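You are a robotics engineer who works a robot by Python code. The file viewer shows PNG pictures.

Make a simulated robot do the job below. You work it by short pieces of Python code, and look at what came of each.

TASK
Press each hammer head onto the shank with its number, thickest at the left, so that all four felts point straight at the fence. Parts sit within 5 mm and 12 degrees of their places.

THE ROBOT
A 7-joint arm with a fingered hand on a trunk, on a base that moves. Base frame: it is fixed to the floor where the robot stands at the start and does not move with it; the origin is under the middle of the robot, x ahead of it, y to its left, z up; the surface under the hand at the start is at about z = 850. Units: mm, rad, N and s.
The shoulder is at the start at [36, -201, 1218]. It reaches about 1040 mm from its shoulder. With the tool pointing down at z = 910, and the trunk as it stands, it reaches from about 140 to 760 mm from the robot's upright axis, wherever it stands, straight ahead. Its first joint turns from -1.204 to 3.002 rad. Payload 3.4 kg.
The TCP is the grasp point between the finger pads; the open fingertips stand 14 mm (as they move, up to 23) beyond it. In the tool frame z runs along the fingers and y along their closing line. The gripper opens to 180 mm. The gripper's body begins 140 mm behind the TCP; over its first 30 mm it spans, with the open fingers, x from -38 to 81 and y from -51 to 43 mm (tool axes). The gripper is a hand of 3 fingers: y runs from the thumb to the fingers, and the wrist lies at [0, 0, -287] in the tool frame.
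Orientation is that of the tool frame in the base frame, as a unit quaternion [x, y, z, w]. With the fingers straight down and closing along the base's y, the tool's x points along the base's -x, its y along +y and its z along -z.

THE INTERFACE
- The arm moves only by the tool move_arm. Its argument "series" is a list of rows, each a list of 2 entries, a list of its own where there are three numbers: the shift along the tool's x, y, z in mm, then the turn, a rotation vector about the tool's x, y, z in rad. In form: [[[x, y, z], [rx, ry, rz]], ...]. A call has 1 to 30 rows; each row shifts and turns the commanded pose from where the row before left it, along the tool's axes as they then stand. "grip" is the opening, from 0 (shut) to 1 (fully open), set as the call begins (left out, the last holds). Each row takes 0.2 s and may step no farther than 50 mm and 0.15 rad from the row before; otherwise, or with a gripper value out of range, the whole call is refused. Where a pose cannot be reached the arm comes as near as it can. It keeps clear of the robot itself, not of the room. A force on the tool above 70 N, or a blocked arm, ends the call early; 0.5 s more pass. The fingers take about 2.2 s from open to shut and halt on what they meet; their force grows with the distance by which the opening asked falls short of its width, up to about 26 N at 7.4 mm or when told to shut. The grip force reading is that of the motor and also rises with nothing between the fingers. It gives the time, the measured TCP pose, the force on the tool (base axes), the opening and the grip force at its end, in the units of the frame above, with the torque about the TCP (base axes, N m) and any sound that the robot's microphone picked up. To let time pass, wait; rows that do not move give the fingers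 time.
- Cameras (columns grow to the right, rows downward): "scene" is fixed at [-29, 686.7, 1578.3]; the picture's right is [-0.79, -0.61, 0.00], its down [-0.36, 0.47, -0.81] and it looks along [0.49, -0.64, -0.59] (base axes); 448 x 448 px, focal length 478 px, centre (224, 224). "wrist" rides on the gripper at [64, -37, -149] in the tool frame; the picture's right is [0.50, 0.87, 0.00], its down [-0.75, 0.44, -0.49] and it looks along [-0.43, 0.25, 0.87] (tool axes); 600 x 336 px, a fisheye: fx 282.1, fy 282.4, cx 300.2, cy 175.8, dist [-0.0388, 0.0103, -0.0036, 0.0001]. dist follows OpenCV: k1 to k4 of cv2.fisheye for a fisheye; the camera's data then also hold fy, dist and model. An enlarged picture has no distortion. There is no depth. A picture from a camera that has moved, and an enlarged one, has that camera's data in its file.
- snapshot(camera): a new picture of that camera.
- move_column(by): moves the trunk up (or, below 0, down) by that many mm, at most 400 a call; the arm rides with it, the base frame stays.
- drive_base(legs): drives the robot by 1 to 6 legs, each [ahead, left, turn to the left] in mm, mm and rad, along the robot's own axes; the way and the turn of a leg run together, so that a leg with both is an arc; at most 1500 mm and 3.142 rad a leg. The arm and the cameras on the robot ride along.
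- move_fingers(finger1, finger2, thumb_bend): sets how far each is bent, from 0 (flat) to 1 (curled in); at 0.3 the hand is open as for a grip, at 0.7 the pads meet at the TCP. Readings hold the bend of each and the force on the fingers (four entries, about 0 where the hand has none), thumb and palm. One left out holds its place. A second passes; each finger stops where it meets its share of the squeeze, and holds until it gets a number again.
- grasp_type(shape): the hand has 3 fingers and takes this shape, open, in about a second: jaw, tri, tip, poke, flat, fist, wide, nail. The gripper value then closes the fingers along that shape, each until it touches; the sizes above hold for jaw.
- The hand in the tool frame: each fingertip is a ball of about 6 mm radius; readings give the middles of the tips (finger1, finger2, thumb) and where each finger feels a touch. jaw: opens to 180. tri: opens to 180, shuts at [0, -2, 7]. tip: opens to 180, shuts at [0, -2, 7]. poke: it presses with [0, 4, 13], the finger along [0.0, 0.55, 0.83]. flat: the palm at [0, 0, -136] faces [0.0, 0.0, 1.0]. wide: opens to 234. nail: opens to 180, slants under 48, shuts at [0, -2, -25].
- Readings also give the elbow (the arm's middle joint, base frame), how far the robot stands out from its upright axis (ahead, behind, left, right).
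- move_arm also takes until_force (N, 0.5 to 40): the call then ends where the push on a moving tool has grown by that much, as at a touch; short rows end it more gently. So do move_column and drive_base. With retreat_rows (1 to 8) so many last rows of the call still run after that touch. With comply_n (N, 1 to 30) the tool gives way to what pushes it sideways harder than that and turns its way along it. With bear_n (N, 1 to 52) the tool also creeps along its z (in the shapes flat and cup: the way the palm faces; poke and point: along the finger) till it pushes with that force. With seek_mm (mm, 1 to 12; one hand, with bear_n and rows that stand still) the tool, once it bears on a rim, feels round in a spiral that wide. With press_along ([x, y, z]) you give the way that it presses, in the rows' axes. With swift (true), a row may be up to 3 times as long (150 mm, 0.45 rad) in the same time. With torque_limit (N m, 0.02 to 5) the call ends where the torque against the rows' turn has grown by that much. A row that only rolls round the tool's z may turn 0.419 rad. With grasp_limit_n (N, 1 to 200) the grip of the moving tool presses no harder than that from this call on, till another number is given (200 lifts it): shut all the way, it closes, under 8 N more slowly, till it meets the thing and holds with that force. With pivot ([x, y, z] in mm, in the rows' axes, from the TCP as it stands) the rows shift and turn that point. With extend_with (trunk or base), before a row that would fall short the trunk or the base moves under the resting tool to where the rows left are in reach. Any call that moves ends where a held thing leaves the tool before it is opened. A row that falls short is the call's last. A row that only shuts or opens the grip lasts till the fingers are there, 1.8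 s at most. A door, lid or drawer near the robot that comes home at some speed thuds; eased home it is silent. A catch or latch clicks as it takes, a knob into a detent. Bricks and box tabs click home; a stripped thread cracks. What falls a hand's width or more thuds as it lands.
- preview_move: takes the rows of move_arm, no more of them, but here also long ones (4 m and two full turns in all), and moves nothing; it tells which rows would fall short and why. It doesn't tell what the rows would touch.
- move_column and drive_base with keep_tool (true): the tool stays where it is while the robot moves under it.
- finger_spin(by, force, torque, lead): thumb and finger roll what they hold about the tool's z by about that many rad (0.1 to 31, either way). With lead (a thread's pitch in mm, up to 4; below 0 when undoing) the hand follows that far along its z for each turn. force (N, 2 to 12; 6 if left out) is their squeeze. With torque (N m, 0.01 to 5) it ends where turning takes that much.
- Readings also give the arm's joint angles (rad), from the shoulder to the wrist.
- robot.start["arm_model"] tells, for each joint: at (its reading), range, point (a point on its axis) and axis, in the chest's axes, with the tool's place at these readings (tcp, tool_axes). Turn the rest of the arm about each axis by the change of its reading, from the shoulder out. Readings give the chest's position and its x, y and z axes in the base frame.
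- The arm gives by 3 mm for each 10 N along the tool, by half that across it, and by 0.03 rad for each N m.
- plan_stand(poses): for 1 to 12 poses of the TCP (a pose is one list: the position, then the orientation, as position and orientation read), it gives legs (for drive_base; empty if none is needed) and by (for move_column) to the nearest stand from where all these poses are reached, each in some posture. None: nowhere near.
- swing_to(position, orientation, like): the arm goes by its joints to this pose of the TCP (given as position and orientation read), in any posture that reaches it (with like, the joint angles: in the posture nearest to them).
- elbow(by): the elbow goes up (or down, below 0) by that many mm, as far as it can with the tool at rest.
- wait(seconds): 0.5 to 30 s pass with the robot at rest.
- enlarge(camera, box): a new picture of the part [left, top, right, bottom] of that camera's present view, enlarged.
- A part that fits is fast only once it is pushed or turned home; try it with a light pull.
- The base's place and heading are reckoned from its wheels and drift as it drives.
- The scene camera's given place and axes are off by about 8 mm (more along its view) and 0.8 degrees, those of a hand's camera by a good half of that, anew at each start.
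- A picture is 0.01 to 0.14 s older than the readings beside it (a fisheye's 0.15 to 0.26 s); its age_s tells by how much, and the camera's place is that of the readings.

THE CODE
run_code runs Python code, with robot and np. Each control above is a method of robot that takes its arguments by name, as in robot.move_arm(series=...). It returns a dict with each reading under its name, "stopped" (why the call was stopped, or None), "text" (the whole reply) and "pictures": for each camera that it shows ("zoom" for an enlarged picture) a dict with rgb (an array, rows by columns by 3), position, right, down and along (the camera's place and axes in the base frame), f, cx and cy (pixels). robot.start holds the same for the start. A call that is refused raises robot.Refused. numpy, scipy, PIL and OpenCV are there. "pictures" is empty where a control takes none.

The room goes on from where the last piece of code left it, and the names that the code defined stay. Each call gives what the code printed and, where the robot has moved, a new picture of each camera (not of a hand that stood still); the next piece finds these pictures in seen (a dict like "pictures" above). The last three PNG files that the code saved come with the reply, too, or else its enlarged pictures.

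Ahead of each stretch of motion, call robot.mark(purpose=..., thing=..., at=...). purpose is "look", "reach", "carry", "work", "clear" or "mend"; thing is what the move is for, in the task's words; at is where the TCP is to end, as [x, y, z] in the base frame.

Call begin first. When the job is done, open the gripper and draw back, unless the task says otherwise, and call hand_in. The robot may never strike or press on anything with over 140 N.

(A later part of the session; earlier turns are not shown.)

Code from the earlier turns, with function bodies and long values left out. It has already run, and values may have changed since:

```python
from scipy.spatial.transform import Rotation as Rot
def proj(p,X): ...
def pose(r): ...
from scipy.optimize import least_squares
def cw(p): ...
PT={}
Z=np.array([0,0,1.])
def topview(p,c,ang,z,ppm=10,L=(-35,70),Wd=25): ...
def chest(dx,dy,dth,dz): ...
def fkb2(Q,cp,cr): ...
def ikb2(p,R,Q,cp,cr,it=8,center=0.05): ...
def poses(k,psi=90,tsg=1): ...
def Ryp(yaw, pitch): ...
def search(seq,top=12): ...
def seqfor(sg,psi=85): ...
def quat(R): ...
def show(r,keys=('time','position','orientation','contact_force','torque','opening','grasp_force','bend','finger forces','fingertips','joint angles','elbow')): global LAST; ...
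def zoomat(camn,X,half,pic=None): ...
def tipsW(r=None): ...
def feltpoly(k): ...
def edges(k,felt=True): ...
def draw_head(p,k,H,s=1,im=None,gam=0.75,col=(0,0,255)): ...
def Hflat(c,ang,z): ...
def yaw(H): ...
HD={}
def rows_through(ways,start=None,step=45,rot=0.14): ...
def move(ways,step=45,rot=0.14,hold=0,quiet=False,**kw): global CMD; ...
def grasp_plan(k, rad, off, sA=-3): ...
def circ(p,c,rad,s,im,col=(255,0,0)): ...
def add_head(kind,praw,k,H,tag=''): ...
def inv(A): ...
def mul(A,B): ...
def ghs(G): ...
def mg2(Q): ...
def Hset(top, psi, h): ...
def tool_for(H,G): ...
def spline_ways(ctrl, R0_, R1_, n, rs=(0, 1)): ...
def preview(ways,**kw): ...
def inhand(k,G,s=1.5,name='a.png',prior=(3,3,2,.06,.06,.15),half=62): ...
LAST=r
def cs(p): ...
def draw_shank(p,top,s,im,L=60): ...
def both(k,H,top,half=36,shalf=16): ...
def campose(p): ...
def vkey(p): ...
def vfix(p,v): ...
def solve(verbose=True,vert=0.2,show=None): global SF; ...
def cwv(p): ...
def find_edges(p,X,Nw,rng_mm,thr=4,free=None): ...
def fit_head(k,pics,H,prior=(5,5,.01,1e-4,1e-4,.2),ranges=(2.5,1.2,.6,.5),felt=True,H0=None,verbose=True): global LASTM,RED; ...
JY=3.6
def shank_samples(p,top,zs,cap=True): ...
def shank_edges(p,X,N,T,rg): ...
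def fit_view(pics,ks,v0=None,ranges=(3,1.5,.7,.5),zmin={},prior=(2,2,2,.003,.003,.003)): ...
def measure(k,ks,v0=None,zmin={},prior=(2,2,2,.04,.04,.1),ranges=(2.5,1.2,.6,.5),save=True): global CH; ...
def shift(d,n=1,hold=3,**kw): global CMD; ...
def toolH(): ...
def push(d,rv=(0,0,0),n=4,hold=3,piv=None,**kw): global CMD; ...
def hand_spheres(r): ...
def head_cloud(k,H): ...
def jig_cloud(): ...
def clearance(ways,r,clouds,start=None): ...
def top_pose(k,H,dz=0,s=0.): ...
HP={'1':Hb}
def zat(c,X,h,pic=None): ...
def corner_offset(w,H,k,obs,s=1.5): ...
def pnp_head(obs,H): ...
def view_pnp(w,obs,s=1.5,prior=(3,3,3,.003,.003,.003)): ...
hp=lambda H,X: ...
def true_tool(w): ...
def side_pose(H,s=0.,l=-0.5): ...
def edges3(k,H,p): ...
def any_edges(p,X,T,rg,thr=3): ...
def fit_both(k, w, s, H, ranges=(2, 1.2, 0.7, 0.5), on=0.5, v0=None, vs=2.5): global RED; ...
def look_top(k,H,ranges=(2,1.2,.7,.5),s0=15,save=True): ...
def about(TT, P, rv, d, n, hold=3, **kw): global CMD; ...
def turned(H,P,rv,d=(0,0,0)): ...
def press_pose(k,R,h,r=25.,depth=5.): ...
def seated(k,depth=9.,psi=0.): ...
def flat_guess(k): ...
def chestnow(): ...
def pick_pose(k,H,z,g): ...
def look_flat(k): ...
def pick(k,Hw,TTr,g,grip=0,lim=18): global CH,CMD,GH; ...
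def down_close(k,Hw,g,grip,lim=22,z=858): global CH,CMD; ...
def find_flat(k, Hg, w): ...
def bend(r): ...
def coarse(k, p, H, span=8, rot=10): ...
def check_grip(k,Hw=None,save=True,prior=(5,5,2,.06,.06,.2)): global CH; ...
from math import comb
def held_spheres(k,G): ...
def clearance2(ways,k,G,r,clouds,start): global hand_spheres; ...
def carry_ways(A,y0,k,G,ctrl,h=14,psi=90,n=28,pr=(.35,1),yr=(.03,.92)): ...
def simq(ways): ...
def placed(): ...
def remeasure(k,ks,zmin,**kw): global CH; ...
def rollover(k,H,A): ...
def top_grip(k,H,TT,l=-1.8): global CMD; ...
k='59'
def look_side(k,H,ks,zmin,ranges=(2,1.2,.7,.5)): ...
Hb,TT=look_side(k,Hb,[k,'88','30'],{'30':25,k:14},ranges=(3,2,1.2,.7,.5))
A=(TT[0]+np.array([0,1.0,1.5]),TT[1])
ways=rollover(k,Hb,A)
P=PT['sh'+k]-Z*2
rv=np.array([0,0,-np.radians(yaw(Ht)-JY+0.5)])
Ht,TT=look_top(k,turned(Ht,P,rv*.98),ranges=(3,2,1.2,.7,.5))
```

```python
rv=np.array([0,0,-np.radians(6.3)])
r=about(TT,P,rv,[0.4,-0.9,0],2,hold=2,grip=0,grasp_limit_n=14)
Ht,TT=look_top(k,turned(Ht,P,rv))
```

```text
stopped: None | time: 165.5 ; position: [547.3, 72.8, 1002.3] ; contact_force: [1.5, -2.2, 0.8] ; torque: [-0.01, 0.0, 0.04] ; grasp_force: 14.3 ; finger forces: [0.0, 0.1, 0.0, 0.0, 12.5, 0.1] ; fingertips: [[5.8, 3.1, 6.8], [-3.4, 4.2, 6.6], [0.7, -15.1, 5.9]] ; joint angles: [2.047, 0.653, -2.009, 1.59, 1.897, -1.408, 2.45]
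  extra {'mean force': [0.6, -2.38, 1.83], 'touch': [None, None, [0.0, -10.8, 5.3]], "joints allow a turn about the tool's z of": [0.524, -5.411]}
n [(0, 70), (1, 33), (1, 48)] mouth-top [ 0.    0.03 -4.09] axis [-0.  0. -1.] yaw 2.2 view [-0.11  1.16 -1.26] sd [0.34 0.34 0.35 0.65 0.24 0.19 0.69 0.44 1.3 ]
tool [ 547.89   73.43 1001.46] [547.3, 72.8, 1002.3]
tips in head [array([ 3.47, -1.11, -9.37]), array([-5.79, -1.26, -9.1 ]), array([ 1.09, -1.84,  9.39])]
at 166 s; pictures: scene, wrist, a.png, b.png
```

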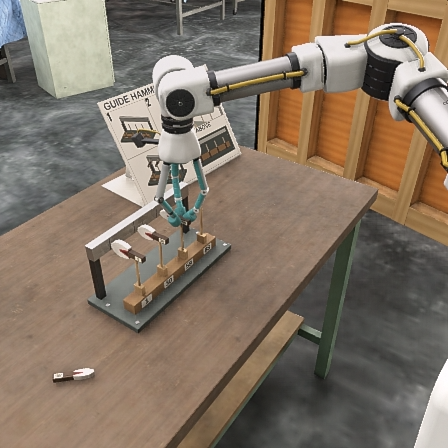

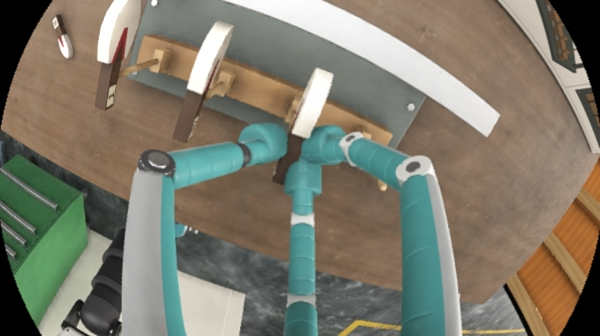

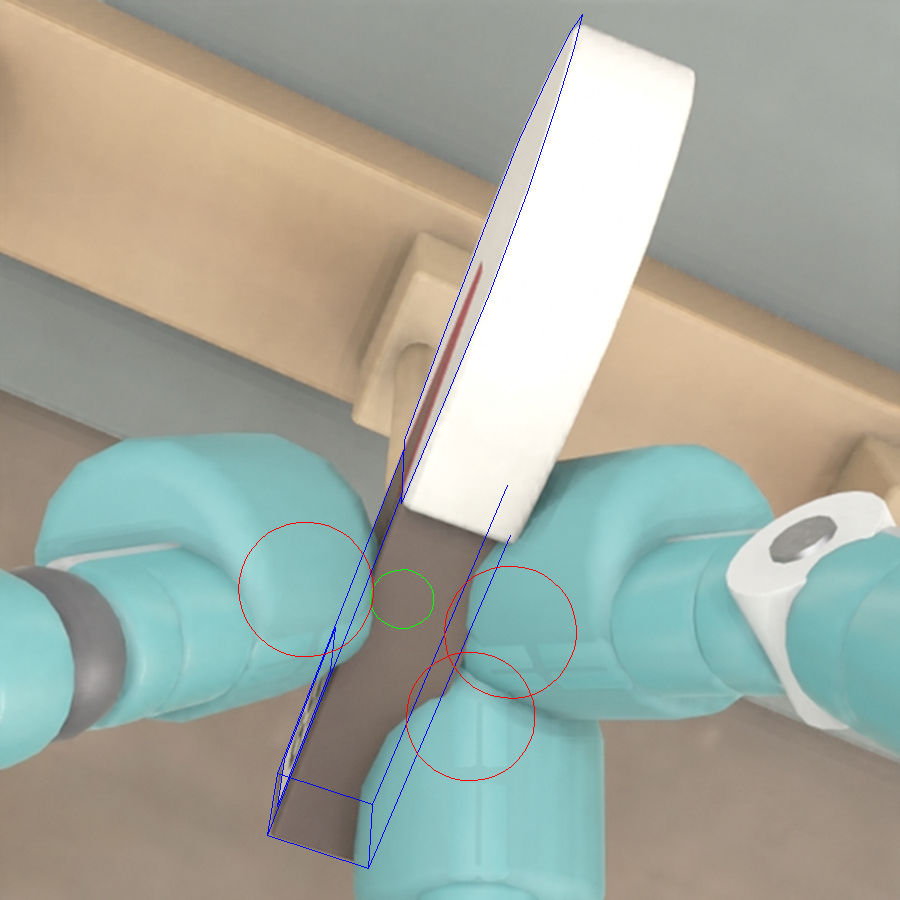

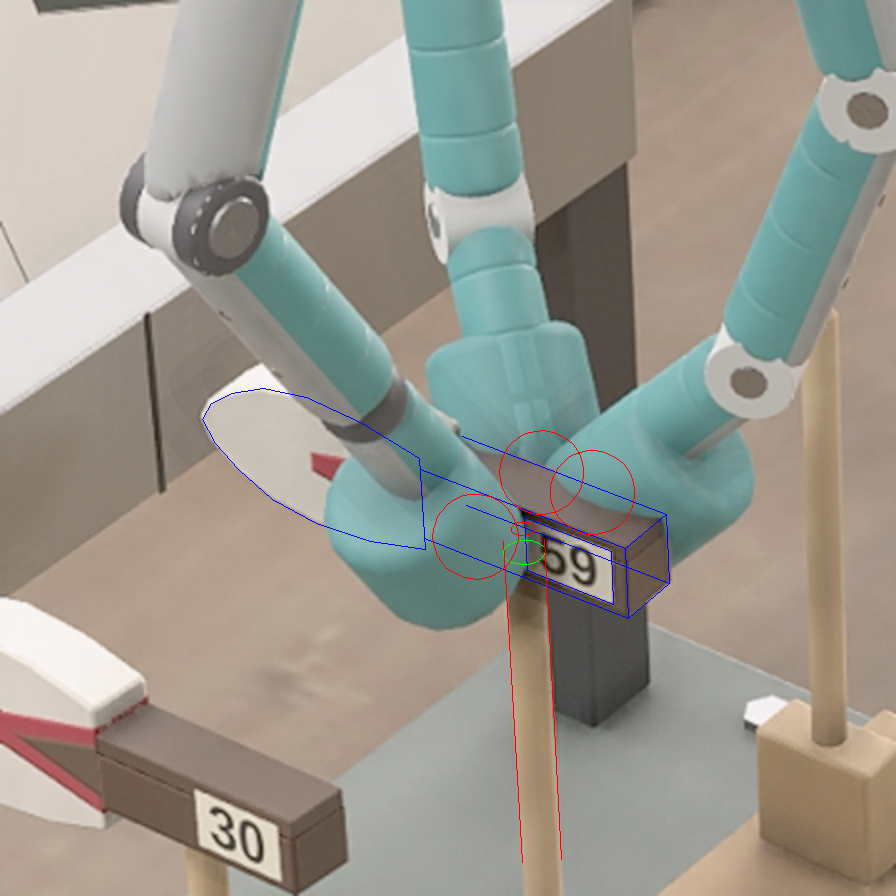

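```python
r=about(TT,P,[0,0,0],[0.2,-0.2,-14],9,grip=0,grasp_limit_n=20,until_force=20)
Ht,TT=look_top(k,seated(k,8.5,0),ranges=(3,2,1.2,.7,.5))
```

```text
stopped: None | time: 168.1 ; position: [548.3, 73.2, 993.2] ; contact_force: [-1.0, -1.2, 14.4] ; torque: [0.06, 0.01, 0.01] ; grasp_force: 19.9 ; finger forces: [26.8, 0.0, 0.0, 0.1, 20.9, 0.0] ; fingertips: [[4.4, 2.7, 6.8], [0.8, 2.8, 5.6], [-0.1, -14.2, 4.7]] ; joint angles: [2.028, 0.656, -2.009, 1.59, 1.883, -1.393, 2.449]
  extra {'mean force': [-1.28, -2.1, 13.23], 'touch': [[4.0, 1.4, 6.8], None, [1.2, -11.2, 5.9]], "joints allow a turn about the tool's z of": [0.524, -5.411], 'heard': 'snap'}
n [(0, 69), (1, 44), (1, 49)] mouth-top [-0.42  0.24 -9.15] axis [-0.07  0.02 -1.  ] yaw 3.6 view [ 0.3   1.16 -0.36] sd [0.32 0.33 0.34 0.7  0.24 0.19 0.68 0.43 1.28]
tool [548.04  73.8  992.89] [548.3, 73.2, 993.2]
tips in head [array([ 2.32,  2.  , -8.63]), array([-1.32,  1.09, -8.08]), array([0.61, 0.59, 8.85])]
at 168 s; pictures: scene, wrist, a.png, b.png
```

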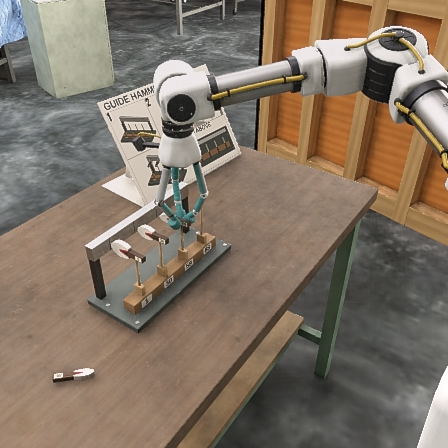

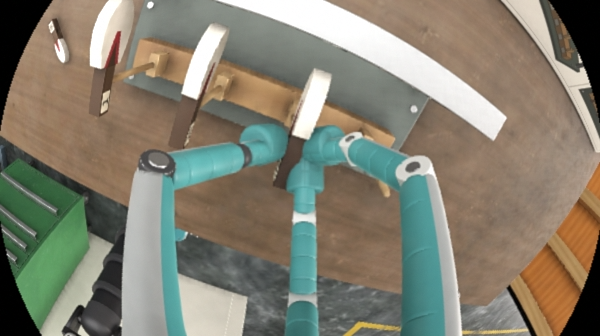

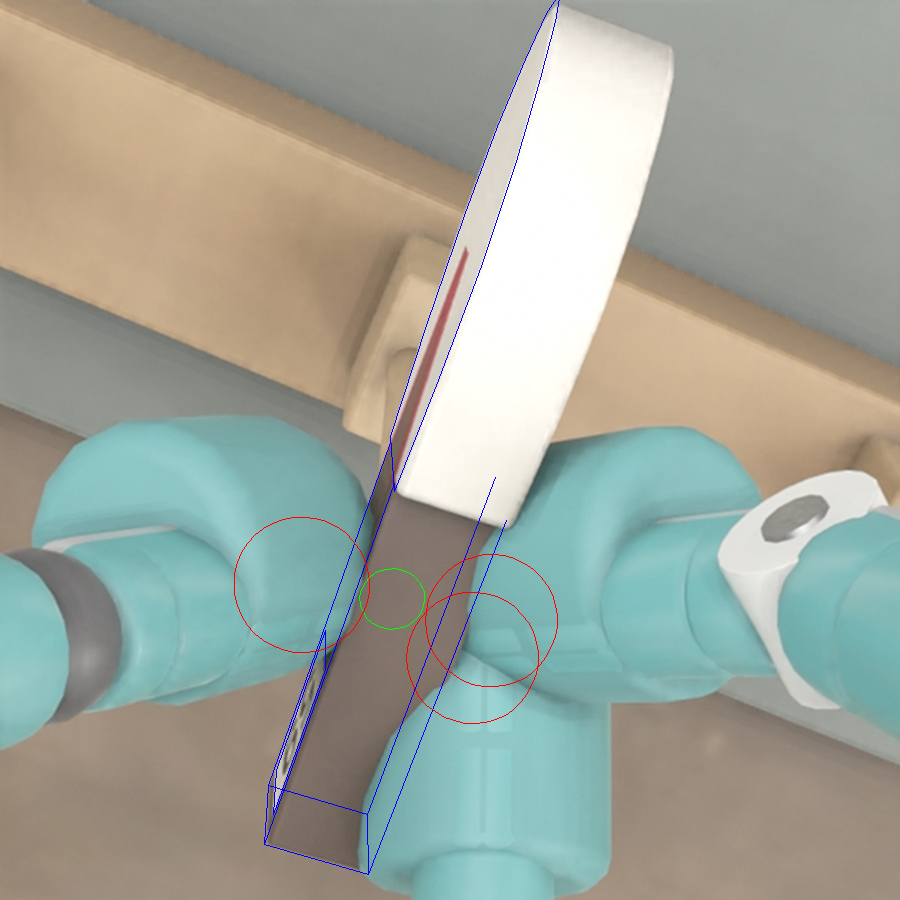

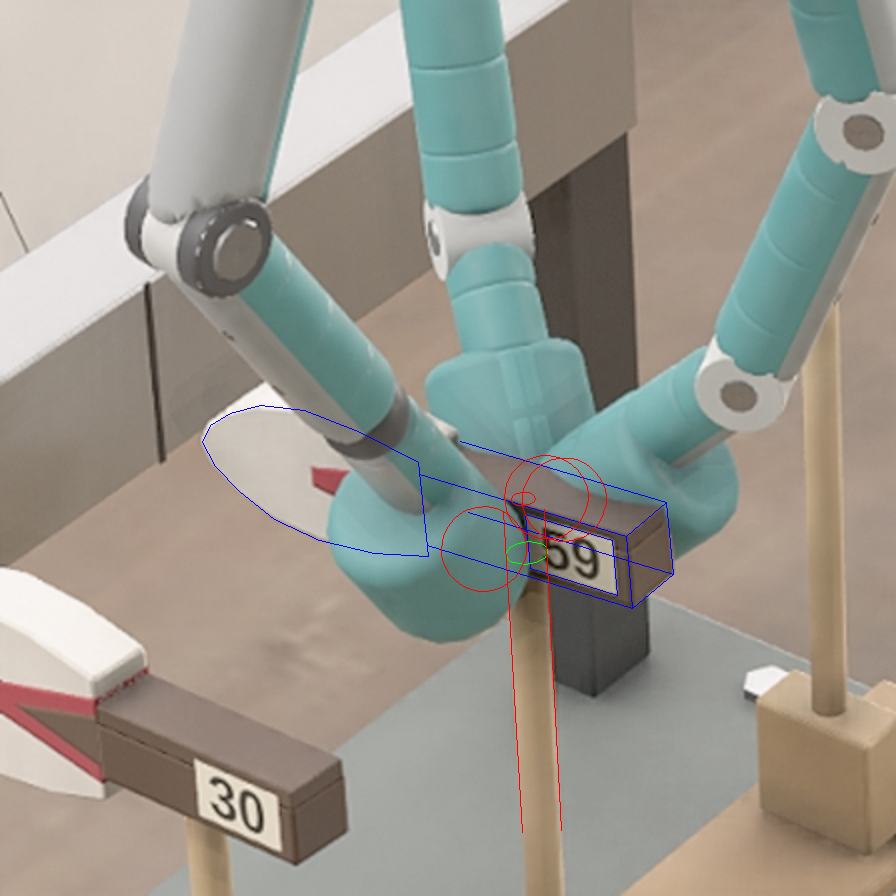

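```python
HP['59']=seated('59',9,3.6)
k='88'; g=grasp_plan(k,7,0.5,2)
B=pick_pose(k,HD[k],895,g); print(B[0],yaw(B),yaw(TT))
A=(TT[0]-Z*4.0,TT[1])
W=[(TT[0]+Z*0.3,TT[1]),(TT[0]+Z*3,TT[1]),(TT[0]+Z*14,TT[1])]
C=np.array([W[-1][0],W[-1][0]+Z*80,[490,200,1085.],B[0]+np.array([0,0,170.]),B[0]]); m=4; n=17
y0=yaw(TT); y1=yaw(B)%360; e0=Rot.from_matrix(Ryp(y0,0).T@TT[1]).as_rotvec()
for t in np.linspace(0,1,n+1)[1:]:
    p=sum(comb(m,i)*t**i*(1-t)**(m-i)*C[i] for i in range(m+1)); a=np.clip((t-0.09)/(0.93-0.09),0,1)
    W.append((p,Ryp(y0+(y1-y0)*a,0)@Rot.from_rotvec(e0*(1-t)).as_matrix()))
clearance(W,[12,20,28]+[31]*n,{'heads':placed(),'jig':jig_cloud()},A)
simq(W)
rows=rows_through(W,start=A,rot=.3,step=60); print(len(rows), [round(np.linalg.norm(r[0])) for r in rows],[round(float(np.linalg.norm(r[1])),2) for r in rows])
print(robot.preview_move(series=rows)['text'])
```

```text
[501.57 417.36 895.  ] -134.93159089083755 -2.6293602151660678
heads [-4, 0, 5, 10, 18, 25, 36, 43, 46, 50, 51, 44, 43, 55, 64, 74, 90, 107, 124, 116]
jig [-1, 5, 13, 20, 31, 37, 47, 55, 57, 58, 58, 52, 51, 63, 74, 84, 97, 103, 105, 111]
table [121, 126, 131, 143, 160, 173, 184, 191, 197, 199, 198, 193, 186, 175, 161, 144, 122, 96, 64, 27]
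[[   2.01    0.66   -1.98    1.58    1.87   -1.41    2.44  235.93 -117.87 1327.64    0.  ]
 [   2.02    0.67   -1.92    1.57    1.87   -1.48    2.44  233.89 -118.22 1332.49    0.  ]
 [   2.02    0.64   -1.83    1.59    1.89   -1.55    1.84  238.34 -107.39 1340.45    0.  ]
 [   2.01    0.54   -1.77    1.62    1.91   -1.56    1.14  255.92  -74.55 1345.99    0.  ]
 [   1.97    0.38   -1.73    1.6     1.9    -1.54    0.44  282.05  -17.72 1341.28    0.  ]
 [   1.89    0.2    -1.72    1.51    1.84   -1.5    -0.3   305.08   49.37 1315.66    0.  ]
 [   1.75    0.08   -1.75    1.42    1.73   -1.43   -1.04  317.77   97.   1264.43    0.  ]]
20 [4, 3, 11, 17, 16, 17, 19, 22, 25, 27, 29, 31, 32, 32, 32, 32, 32, 32, 34, 37] [0.0, 0.0, 0.0, 0.0, 0.13, 0.28, 0.28, 0.28, 0.28, 0.28, 0.28, 0.28, 0.28, 0.28, 0.28, 0.28, 0.28, 0.28, 0.23, 0.0]
every row is in reach
fingertips at the last pose, as now bent (base frame): [[496.0, 413.0, 884.0], [498.0, 417.0, 885.0], [510.0, 406.0, 886.0]]
at 168 s; pictures: scene, wrist
```

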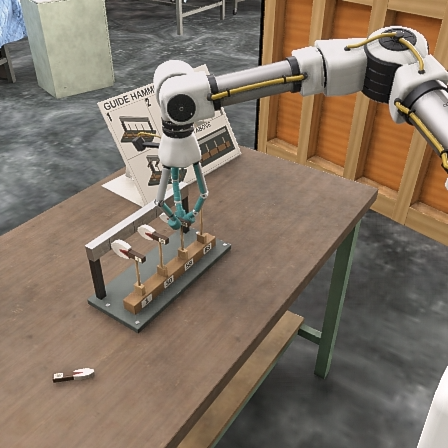

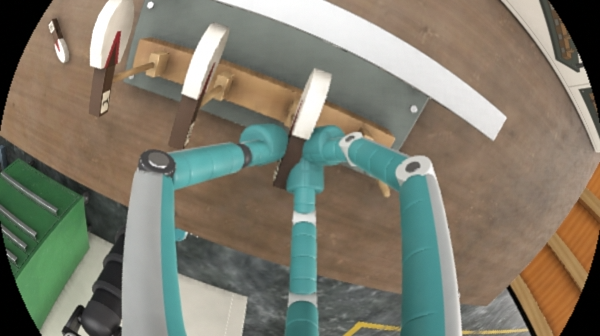

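```python
robot.mark(purpose='clear',thing='hammer head 59',at=[545,80,1025])
CMD=A
r=move(W[:4],grip=0.28,grasp_limit_n=200,quiet=True); print(r['stopped'],r['position'],r['contact_force'])
if not r['stopped']:
    robot.mark(purpose='reach',thing='hammer head 88',at=[float(B[0][0]),float(B[0][1]),864])
    W2=[(p+Z*3*i/15,R) for i,(p,R) in enumerate(W[4:])]
    r=move(W2,hold=3,rot=.3,step=60,swift=True)
    w=zat('wrist',HD[k][0]+18*HD[k][1][:,0],56)
    Hw=find_flat(k,HD[k],w); print(Hw[0],yaw(Hw)); TTr=true_tool(w); draw_head(cw(w),k,Hw,1.2).save('a.png')
```

```text
None [546.5, 73.5, 1021.2] [-0.2, 0.2, -0.3]
stopped: None | time: 173.6 ; position: [500.1, 416.8, 894.0] ; orientation: [-0.381, 0.925, -0.002, -0.002] ; contact_force: [-0.2, -0.4, 0.2] ; torque: [-0.01, 0.01, 0.0] ; opening: 51.2 ; grasp_force: 0.0 ; bend: [0.59, 0.59, 0.59] ; finger forces: [0.0, 0.0, 0.0, 0.0, 0.1, 0.0] ; fingertips: [[28.5, 15.5, 7.3], [-26.7, 15.8, 7.5], [-0.3, -32.3, 7.1]] ; joint angles: [1.672, 0.075, -1.712, 1.429, 1.635, -1.449, -1.011] ; elbow: [324.3, 96.8, 1228.3]
  extra {'mean force': [0.31, 0.4, -0.26], "joints allow a turn about the tool's z of": [4.014, -1.92]}
fit 88 n [150] rms 0.062 dx [ 0.11 -0.24 -0.91] [0.13 0.19 0.2 ] sd [0.41 0.15 0.8  0.56 0.5  0.14]
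[517.11 428.25 854.09] -131.5629920154324
at 174 s; pictures: scene, wrist, a.png
```

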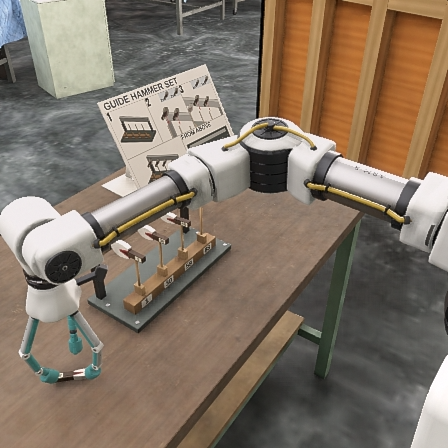

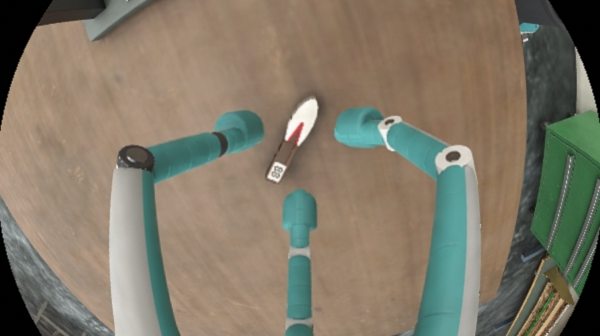

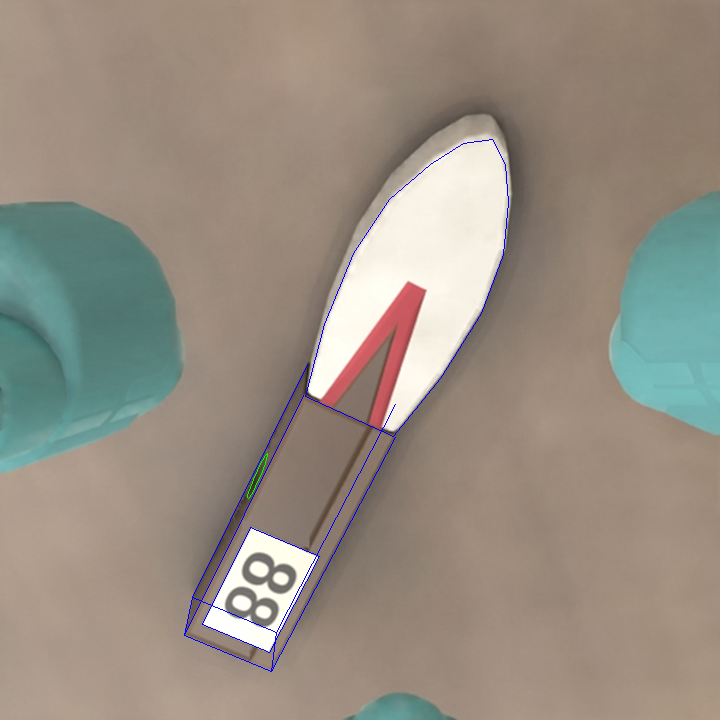

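```python
CMD=TTr; print(TTr[0])
r=move([pick_pose(k,Hw,870,g)],step=13,hold=1,quiet=True); print(r['position'])
w=zat('wrist',Hw[0]+18*Hw[1][:,0],62); H2=fit_head(k,[cw(w)],coarse(k,cw(w),Hw,span=4,rot=3),prior=(5,5,1.0,1e-3,1e-3,.2),ranges=(2,1,.6,.5)); T2=true_tool(w)
print('centre in head',(H2[1].T@(T2[0]-H2[0])),g['c'], 'ang',yaw(T2)-yaw(H2),g['ang'])
CMD=T2
tg=pick_pose(k,H2,857,g)
r=move([(np.r_[tg[0][:2],866.5],tg[1]),tg],step=1.6,until_force=2.0)
w=zat('wrist',Hw[0]+18*Hw[1][:,0],62); H2=fit_head(k,[cw(w)],coarse(k,cw(w),Hw,span=4,rot=3),prior=(5,5,3,1e-3,1e-3,.2),ranges=(2,1,.6,.5)); T2=true_tool(w)
G=mul(inv(T2),H2); print(ghs(G)); print('centre in head',(H2[1].T@(T2[0]-H2[0])),g['c'], 'ang',yaw(T2)-yaw(H2),g['ang'])
print('tips in head',[G[1].T@(np.array(t)-G[0]) for t in LAST['fingertips']])
draw_head(cw(w),k,H2,1.5).save('a.png')
```

```text
[502.14 416.42 894.27]
[499.7, 416.5, 870.8]
fit 88 n [158] rms 0.072 dx [-0.13 -0.97 -1.12] [0.   0.   1.58] sd [0.28 0.1  0.47 0.06 0.06 0.12]
centre in head [17.94 -4.73 17.17] [18.57 -4.62] ang -3.0343774721719967 -3.170599747291965
stopped: stopped in row 7: the force on the tool changed by as much as was asked; the commanded pose now lies on the row's line, as far along as the tool got | time: 176.3 ; position: [499.6, 416.9, 865.3] ; orientation: [-0.386, 0.922, 0.001, 0.001] ; contact_force: [-0.4, 0.0, 0.6] ; torque: [0.02, 0.01, 0.0] ; opening: 51.5 ; grasp_force: 0.0 ; bend: [0.59, 0.59, 0.59] ; finger forces: [0.1, 0.6, 0.1, 0.0, 0.1, 0.0] ; fingertips: [[28.5, 15.5, 7.3], [-26.7, 15.8, 7.5], [-0.3, -32.3, 7.1]] ; joint angles: [1.627, 0.08, -1.733, 1.435, 1.588, -1.408, -1.012] ; elbow: [323.1, 95.9, 1212.0]
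  extra {'touch': [None, [-28.0, 16.0, 14.5], None], "joints allow a turn about the tool's z of": [4.014, -1.92], 'stopped in row 7': "the force on the tool changed by as much as was asked; the commanded pose now lies on the row's line, as far along as the tool got"}
fit 88 n [153] rms 0.069 dx [ 0.48 -0.56  0.14] [0.   0.   1.58] sd [0.36 0.13 0.58 0.06 0.06 0.12]
origin [-19.49  -3.28   9.95] f [ 1.   -0.05 -0.  ] l [-0.05 -1.   -0.  ] u [-0.  0. -1.]
centre in head [19.3  -4.29  9.95] [18.57 -4.62] ang -3.032741639644371 -3.170599747291965
tips in head [array([ 46.93, -21.29,   2.67]), array([ -8.21, -18.67,   2.5 ]), array([20.7 , 27.97,  2.78])]
at 176 s; pictures: scene, wrist, a.png
```

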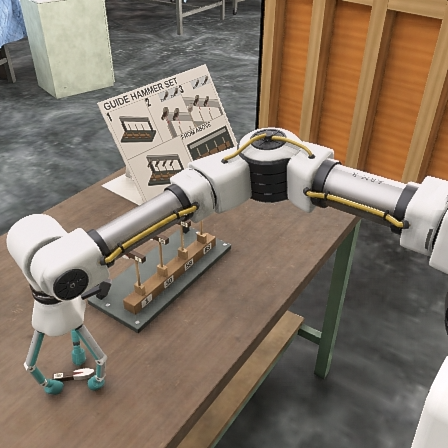

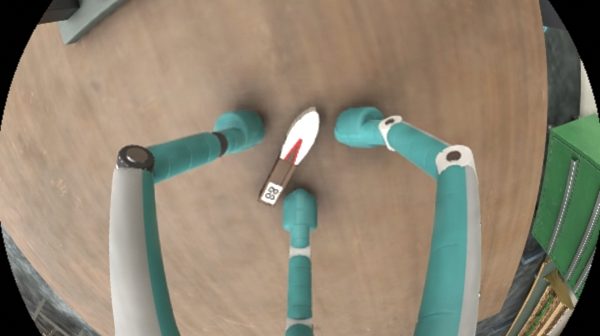

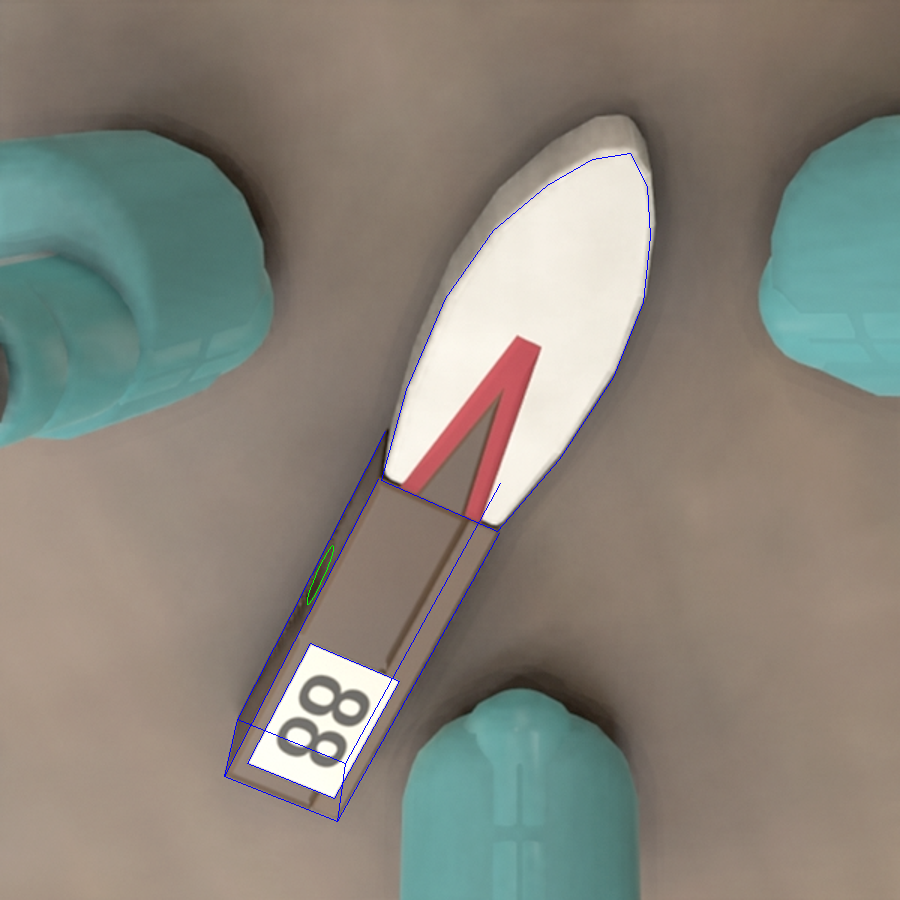

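```python
rc=g['r']
r=robot.move_fingers(finger1=bend(rc-4.5),finger2=bend(rc-4.2),thumb_bend=bend(rc-8.3)); show(r,('time','position','contact_force','grasp_force','bend','finger forces','fingertips'))
H,TTr=check_grip(k,H2)
ff=r['finger forces']
if min(ff[0],ff[1],ff[4])>2:
    robot.mark(purpose='carry',thing='hammer head 88',at=[540,28,995])
    CMD=pose(r)
    r=shift([0,0,30],3,hold=2)
    H,TTr=check_grip(k)
```

```text
stopped: None | time: 177.6 ; position: [499.6, 416.4, 864.8] ; contact_force: [0.6, 0.7, 1.7] ; grasp_force: 14.8 ; bend: [0.67, 0.67, 0.68] ; finger forces: [7.7, 6.3, 0.0, 0.0, 15.3, 0.0] ; fingertips: [[11.3, 10.0, 6.1], [-10.7, 9.4, 4.9], [-0.9, -12.3, 8.7]]
  extra {'mean force': [0.06, -0.2, 2.03], 'touch': [[12.1, 6.4, 11.0], [-10.6, 5.2, 5.5], [0.7, -8.9, 7.6]]}
fit 88 n [122] rms 0.064 dx [ 0.77 -0.51  0.51] [2.29 0.87 1.38] sd [0.62 0.34 1.05 1.93 1.04 0.26]
origin [-19.     0.45   9.69] f [ 1.   -0.06  0.01] l [-0.06 -1.   -0.04] u [ 0.02  0.04 -1.  ]
tips in head [array([ 29.6 , -11.22,   4.48]), array([ 7.66, -9.24,  5.28]), array([18.83, 11.66,  0.81])]
stopped: None | time: 178.7 ; position: [498.6, 417.1, 895.5] ; contact_force: [0.7, -0.1, 0.1] ; torque: [-0.02, 0.02, 0.0] ; opening: 9.4 ; grasp_force: 14.1 ; finger forces: [8.0, 6.3, 0.1, 0.0, 13.7, 0.1] ; fingertips: [[11.6, 8.9, 5.5], [-11.0, 8.7, 4.5], [0.0, -14.2, 8.5]]
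  extra {'mean force': [0.04, -0.2, 0.1], 'touch': [[11.9, 4.6, 10.8], [-11.7, 3.9, 6.0], [0.9, -9.7, 7.7]], "joints allow a turn about the tool's z of": [4.014, -1.92]}
fit 88 n [122] rms 0.062 dx [ 0.99 -0.04  0.52] [-0.77 -1.41  0.84] sd [0.59 0.36 1.04 1.95 1.02 0.27]
origin [-19.09  -0.99   9.12] f [ 1.   -0.06 -0.01] l [-0.06 -1.   -0.03] u [-0.01  0.03 -1.  ]
tips in head [array([ 30.1 , -11.55,   3.63]), array([  7.56, -10.02,   4.81]), array([19.82, 12.1 ,  0.12])]
at 179 s; pictures: scene, wrist, a.png
```

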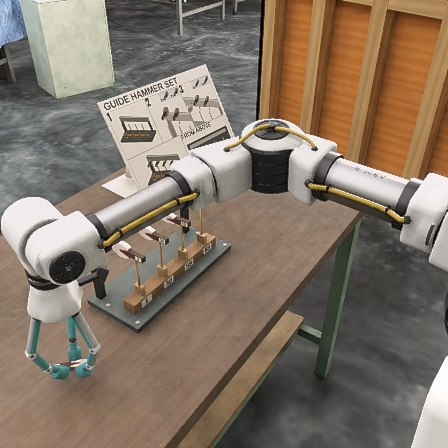

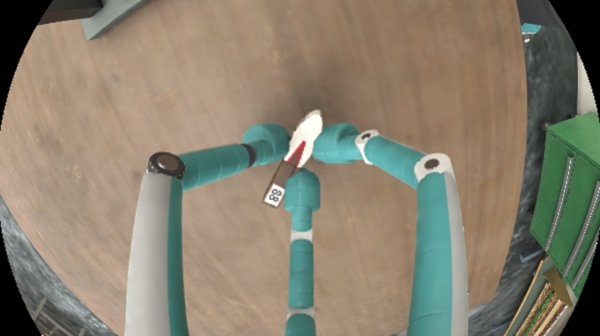

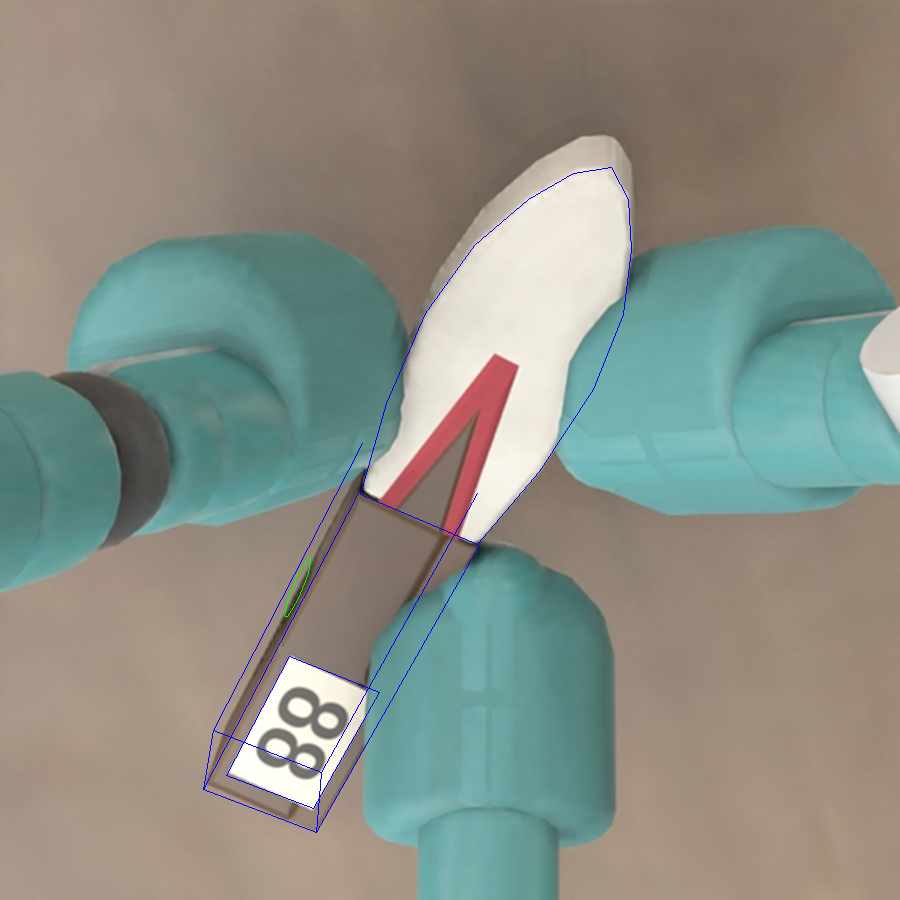

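```python
def fit_free(k,w,H,ranges=(1.5,1.0,.7,.5),prior=(3,3,3,.15,.15,.15)):
    global RED
    P,N=edges(k,False); RED=P[:,0]>10; fr=np.zeros(len(P),bool); x=np.zeros(6); p=cw(w)
    def Hx(x): return H[0]+H[1]@x[:3],H[1]@Rot.from_rotvec(x[3:6]).as_matrix()
    for rg in ranges:
        h=Hx(x); M=[]
        X,T=edges3(k,h,p); m=any_edges(p,X@h[1].T+h[0],T@h[1].T,rg)
        if m: M.append((X[[a[0] for a in m]],m,.3))
        m=find_edges(p,P@h[1].T+h[0],(N@h[1].T,h[1][:,2]),rg,free=fr)
        if m: M.append((P[[a[0] for a in m]],m,.15))
        M=[(X,np.array([a[1] for a in m]),np.array([a[2] for a in m]),np.array([a[3] for a in m]),sg) for X,m,sg in M]
        def res(x):
            h=Hx(x); r=[]
            for X,uv,n,sc,sg in M:
                e=((proj(p,X@h[1].T+h[0])-uv)*n).sum(1)/sc/(sg*max(1,rg/.6)); r.append(np.sign(e)*np.sqrt(np.log1p(e**2))*.5)
            return np.concatenate(r+[x/np.array(prior)])
        so=least_squares(res,x,x_scale=[1,1,1,.02,.02,.02]); x=so.x
    print('n',[len(m[0]) for m in M],'cost',round(so.cost,1),'dx',x[:3],np.degrees(x[3:]),'sd',np.sqrt(np.diag(np.linalg.inv(so.jac.T@so.jac)))*[1,1,1,57,57,57])
    return Hx(x)
w=zat('wrist',H[0]+14*H[1][:,0],56)
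for roll in (0,-0.08,-0.14):
    H0=mul(H,(np.zeros(3),Rot.from_rotvec([roll,0,0]).as_matrix())); H0=(H0[0]+5*(H[1][:,2]-H0[1][:,2]),H0[1])
    Hf=fit_free(k,w,H0); G=mul(inv(true_tool(w)),Hf); print(ghs(G)); print('tips in head',[G[1].T@(np.array(t)-G[0]) for t in LAST['fingertips']])
draw_head(cw(w),k,Hf,1.6,gam=.7).save('a.png')
s=zat('scene',H[0]+14*H[1][:,0],34); draw_head(cs(s),k,Hf,2,gam=.7).save('b.png')
```

```text
n [59, 82] cost 2.6 dx [-0.43 -0.55 -0.45] [-4.32 -0.55  0.06] sd [0.56 0.22 0.92 1.36 0.95 0.21]
origin [-19.48  -0.42   9.59] f [ 1.   -0.06 -0.02] l [-0.06 -1.    0.05] u [-0.02 -0.05 -1.  ]
tips in head [array([ 30.55, -11.3 ,   2.95]), array([ 8.02, -9.84,  4.45]), array([20.27, 12.55,  1.33])]
n [61, 84] cost 3.1 dx [-0.34 -0.12 -0.31] [-0.12 -0.84  0.09] sd [0.56 0.16 0.94 1.33 0.91 0.17]
origin [-19.39  -0.43   9.42] f [ 1.   -0.06 -0.02] l [-0.06 -1.    0.06] u [-0.03 -0.06 -1.  ]
tips in head [array([ 30.46, -11.33,   2.56]), array([ 7.95, -9.87,  4.18]), array([20.2 , 12.54,  1.14])]
n [60, 84] cost 3.1 dx [-0.35  0.18 -0.33] [ 3.21 -0.87  0.06] sd [0.57 0.13 0.94 1.32 0.91 0.15]
origin [-19.41  -0.41   9.44] f [ 1.   -0.06 -0.03] l [-0.06 -1.    0.06] u [-0.03 -0.06 -1.  ]
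tips in head [array([ 30.48, -11.33,   2.54]), array([ 7.96, -9.86,  4.18]), array([20.22, 12.55,  1.18])]
at 179 s; pictures: a.png, b.png
```

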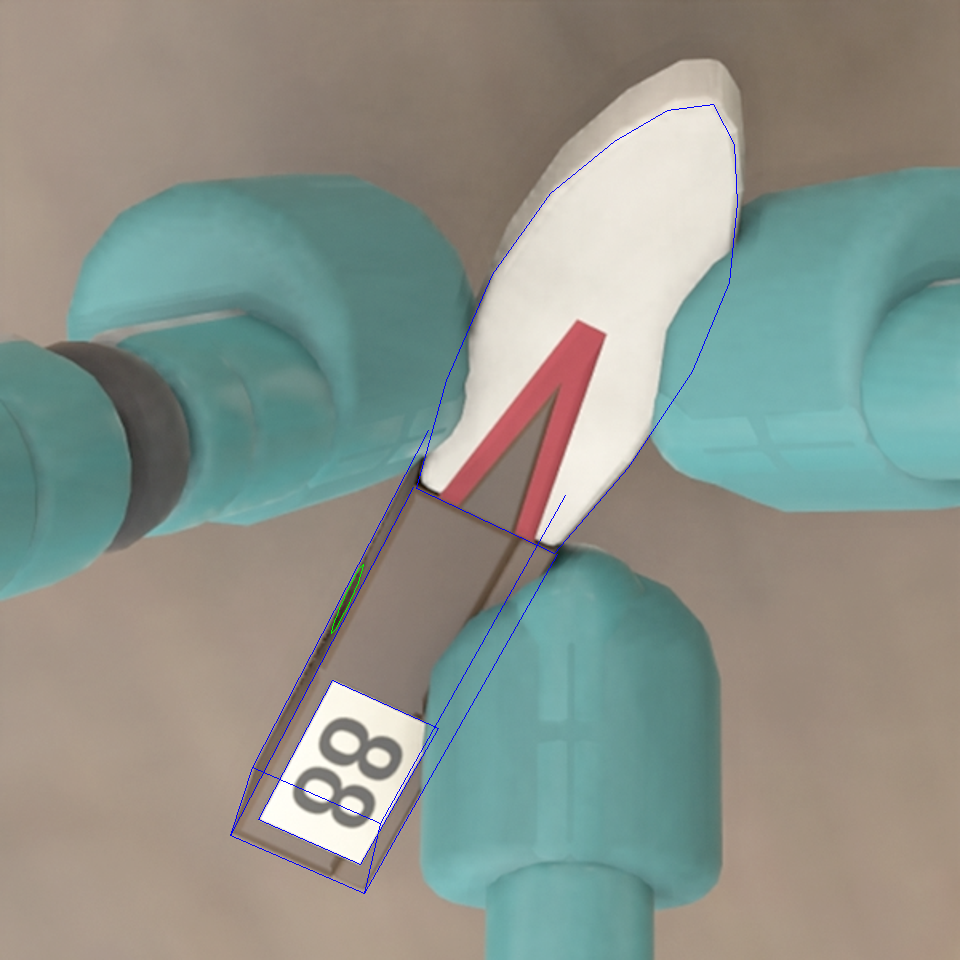

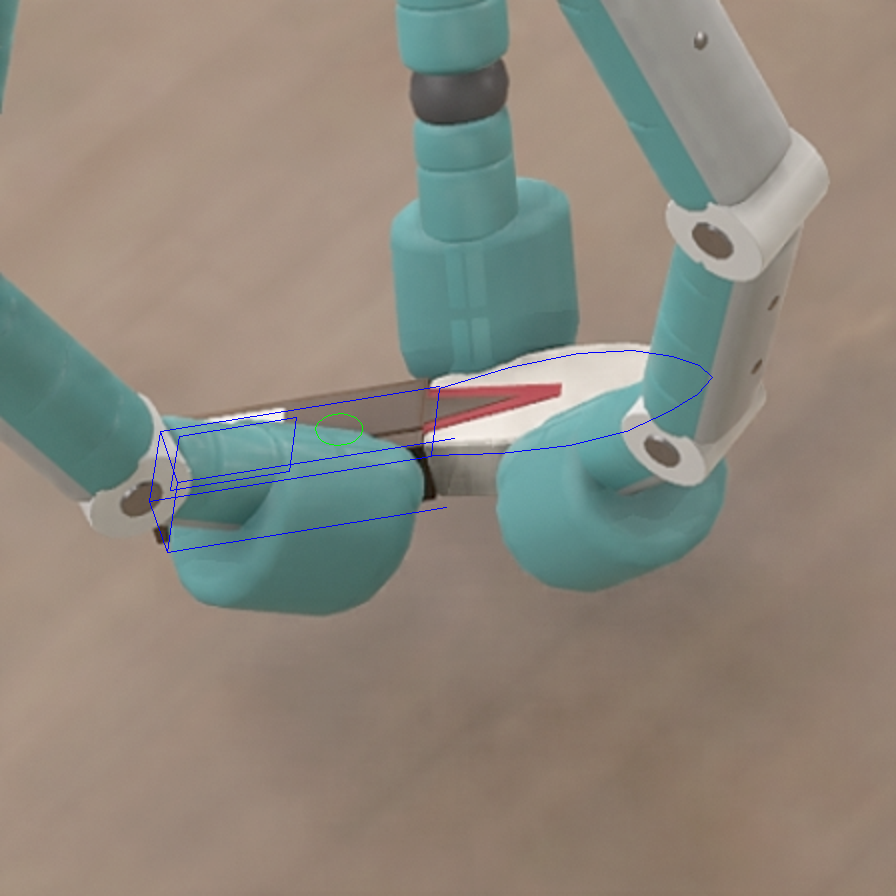

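```python
Gs=[mul(inv(true_tool(w)),Hf)]
for i in range(2):
    r=robot.wait(seconds=0.7); show(r,('time','grasp_force','bend','finger forces','fingertips'))
    w=zat('wrist',Hf[0]+14*Hf[1][:,0],56); H0=mul(true_tool(w),Gs[-1]); Hf=fit_free(k,w,H0); G=mul(inv(true_tool(w)),Hf); Gs.append(G)
    print(ghs(G)); print('tips in head',[G[1].T@(np.array(t)-G[0]) for t in LAST['fingertips']])
draw_head(cw(w),k,Hf,1.6,gam=.7).save('a.png')
```

```text
stopped: None | time: 179.4 ; grasp_force: 14.2 ; bend: [0.67, 0.67, 0.68] ; finger forces: [7.9, 6.2, 0.1, 0.0, 13.8, 0.1] ; fingertips: [[11.6, 8.9, 5.5], [-11.0, 8.7, 4.5], [0.0, -14.2, 8.5]]
  extra {'mean force': [0.38, 0.15, 0.12], 'touch': [[11.7, 5.0, 11.2], [-10.6, 3.2, 6.0], [0.4, -8.8, 8.2]]}
n [62, 84] cost 3.1 dx [-0.07  0.04 -0.22] [ 0.13  0.06 -0.01] sd [0.57 0.16 0.92 1.33 0.91 0.17]
origin [-19.48  -0.44   9.66] f [ 1.   -0.06 -0.02] l [-0.06 -1.    0.06] u [-0.03 -0.06 -1.  ]
tips in head [array([ 30.55, -11.35,   2.81]), array([ 8.04, -9.89,  4.43]), array([20.29, 12.52,  1.39])]
stopped: None | time: 180.1 ; grasp_force: 14.3 ; bend: [0.67, 0.67, 0.68] ; finger forces: [7.8, 6.1, 0.0, 0.0, 13.8, 0.1] ; fingertips: [[11.6, 8.9, 5.5], [-11.0, 8.7, 4.5], [0.0, -14.2, 8.5]]
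  extra {'mean force': [-0.05, 0.08, -0.15], 'touch': [[11.8, 5.3, 10.9], [-11.1, 3.6, 6.2], [1.1, -9.4, 8.1]]}
n [62, 82] cost 2.8 dx [ 0.01  0.   -0.02] [ 0.06  0.24 -0.04] sd [0.57 0.16 0.92 1.33 0.96 0.18]
origin [-19.47  -0.44   9.68] f [ 1.   -0.06 -0.02] l [-0.06 -1.    0.06] u [-0.02 -0.05 -1.  ]
tips in head [array([ 30.54, -11.33,   2.96]), array([ 8.01, -9.88,  4.49]), array([20.26, 12.53,  1.48])]
at 180 s; pictures: scene, wrist, a.png
```

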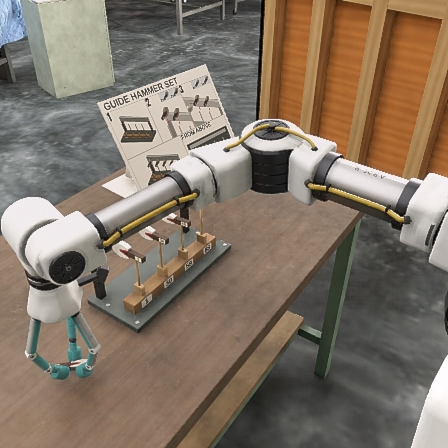

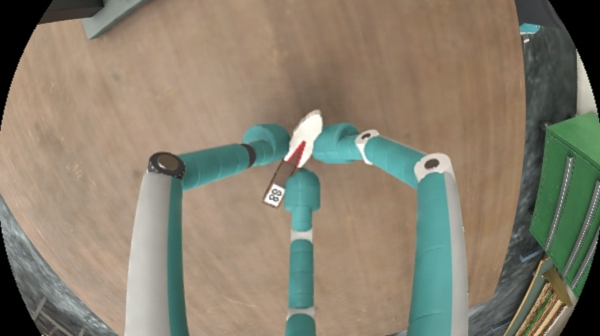

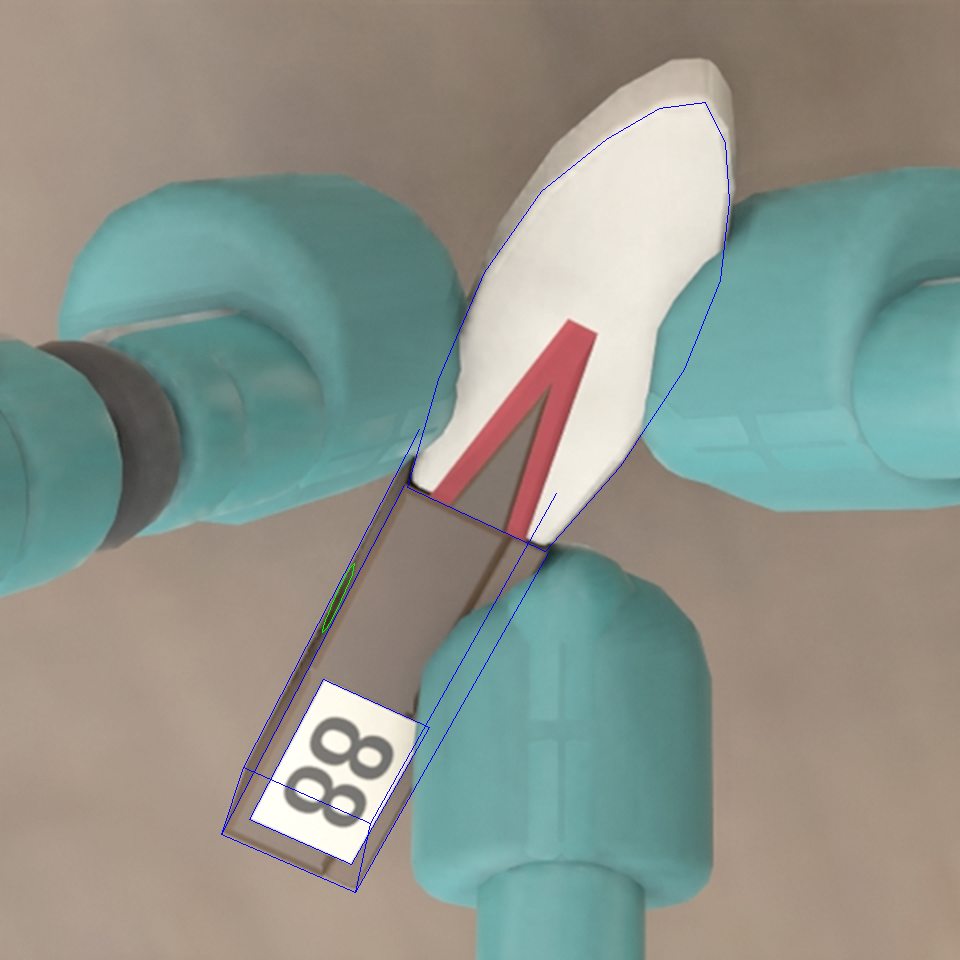

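```python
TTr=true_tool(w); CH=mul(inv(campose(cw(w))),Hf); GH=toolH(); CMD=TTr; y0=yaw(TTr)%360; print(ghs(GH),y0)
Ts=tool_for(Hset(PT['sh'+k],90,18),GH); print(Ts[0],Ts[1])
ways=carry_ways(CMD,y0,k,GH,[[490,410,1060],[440,280,1090],[440,60,1085],[470,15,1060]],h=18,n=24,pr=(.48,.96),yr=(0,.66))
clearance2(ways,k,GH,14,{'heads':placed(),'jig':jig_cloud()},CMD)
simq(ways)
rows=rows_through(ways,rot=.3); print(len(rows),[round(np.linalg.norm(r[0])) for r in rows],[round(float(np.linalg.norm(r[1])),2) for r in rows])
print(robot.preview_move(series=rows)['text'])
```

```text
origin [-19.47  -0.44   9.68] f [ 1.   -0.06 -0.02] l [-0.06 -1.    0.06] u [-0.02 -0.05 -1.  ] 225.5163128662933
[ 543.1    28.1  1017.79] [[-0.04  0.06  1.  ]
 [ 1.   -0.06  0.04]
 [ 0.06  1.   -0.06]]
heads [120, 127, 118, 106, 93, 82, 64, 54, 54, 62, 65, 68, 69, 66, 65, 59, 52, 46, 41, 37, 34, 31, 28, 24]
jig [119, 118, 120, 116, 105, 94, 75, 66, 66, 75, 79, 82, 83, 80, 79, 72, 66, 57, 48, 37, 26, 17, 10, 7]
table [35, 71, 102, 127, 147, 164, 176, 186, 193, 198, 200, 201, 196, 191, 186, 180, 174, 167, 160, 153, 145, 129, 114, 109]
[[   1.72    0.11   -1.68    1.48    1.67   -1.48   -0.86  322.98   87.78 1248.6     0.  ]
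 [   1.9     0.24   -1.69    1.62    1.82   -1.51   -0.42  307.16   40.5  1313.96    0.  ]
 [   2.03    0.42   -1.75    1.76    1.93   -1.51   -0.04  274.95  -28.12 1355.35    0.  ]
 [   2.12    0.6    -1.83    1.85    1.97   -1.52    0.29  236.04  -92.56 1368.97    0.  ]
 [   2.16    0.89   -1.87    2.04    1.82   -1.4     0.66  171.94 -178.65 1345.69    0.  ]
 [   2.05    1.16   -1.88    2.36    1.21   -1.28    1.24  106.75 -240.69 1283.24    0.  ]
 [   1.71    1.35   -1.9     2.45    0.41   -1.06    1.46   52.35 -268.64 1216.93    0.  ]
 [   1.32    1.34   -1.86    2.26   -0.5    -0.95    1.97   48.   -267.37 1172.54    0.  ]]
24 [39, 34, 31, 31, 31, 31, 32, 32, 31, 30, 29, 27, 24, 22, 19, 17, 15, 13, 12, 11, 10, 9, 8, 6] [0.15, 0.15, 0.15, 0.15, 0.15, 0.15, 0.15, 0.15, 0.15, 0.15, 0.15, 0.16, 0.2, 0.2, 0.2, 0.18, 0.13, 0.13, 0.13, 0.13, 0.13, 0.13, 0.13, 0.0]
every row is in reach
fingertips at the last pose, as now bent (base frame): [[547.0, 38.0, 1028.0], [547.0, 16.0, 1025.0], [549.0, 28.0, 1005.0]]
at 180 s; pictures: scene, wrist
```

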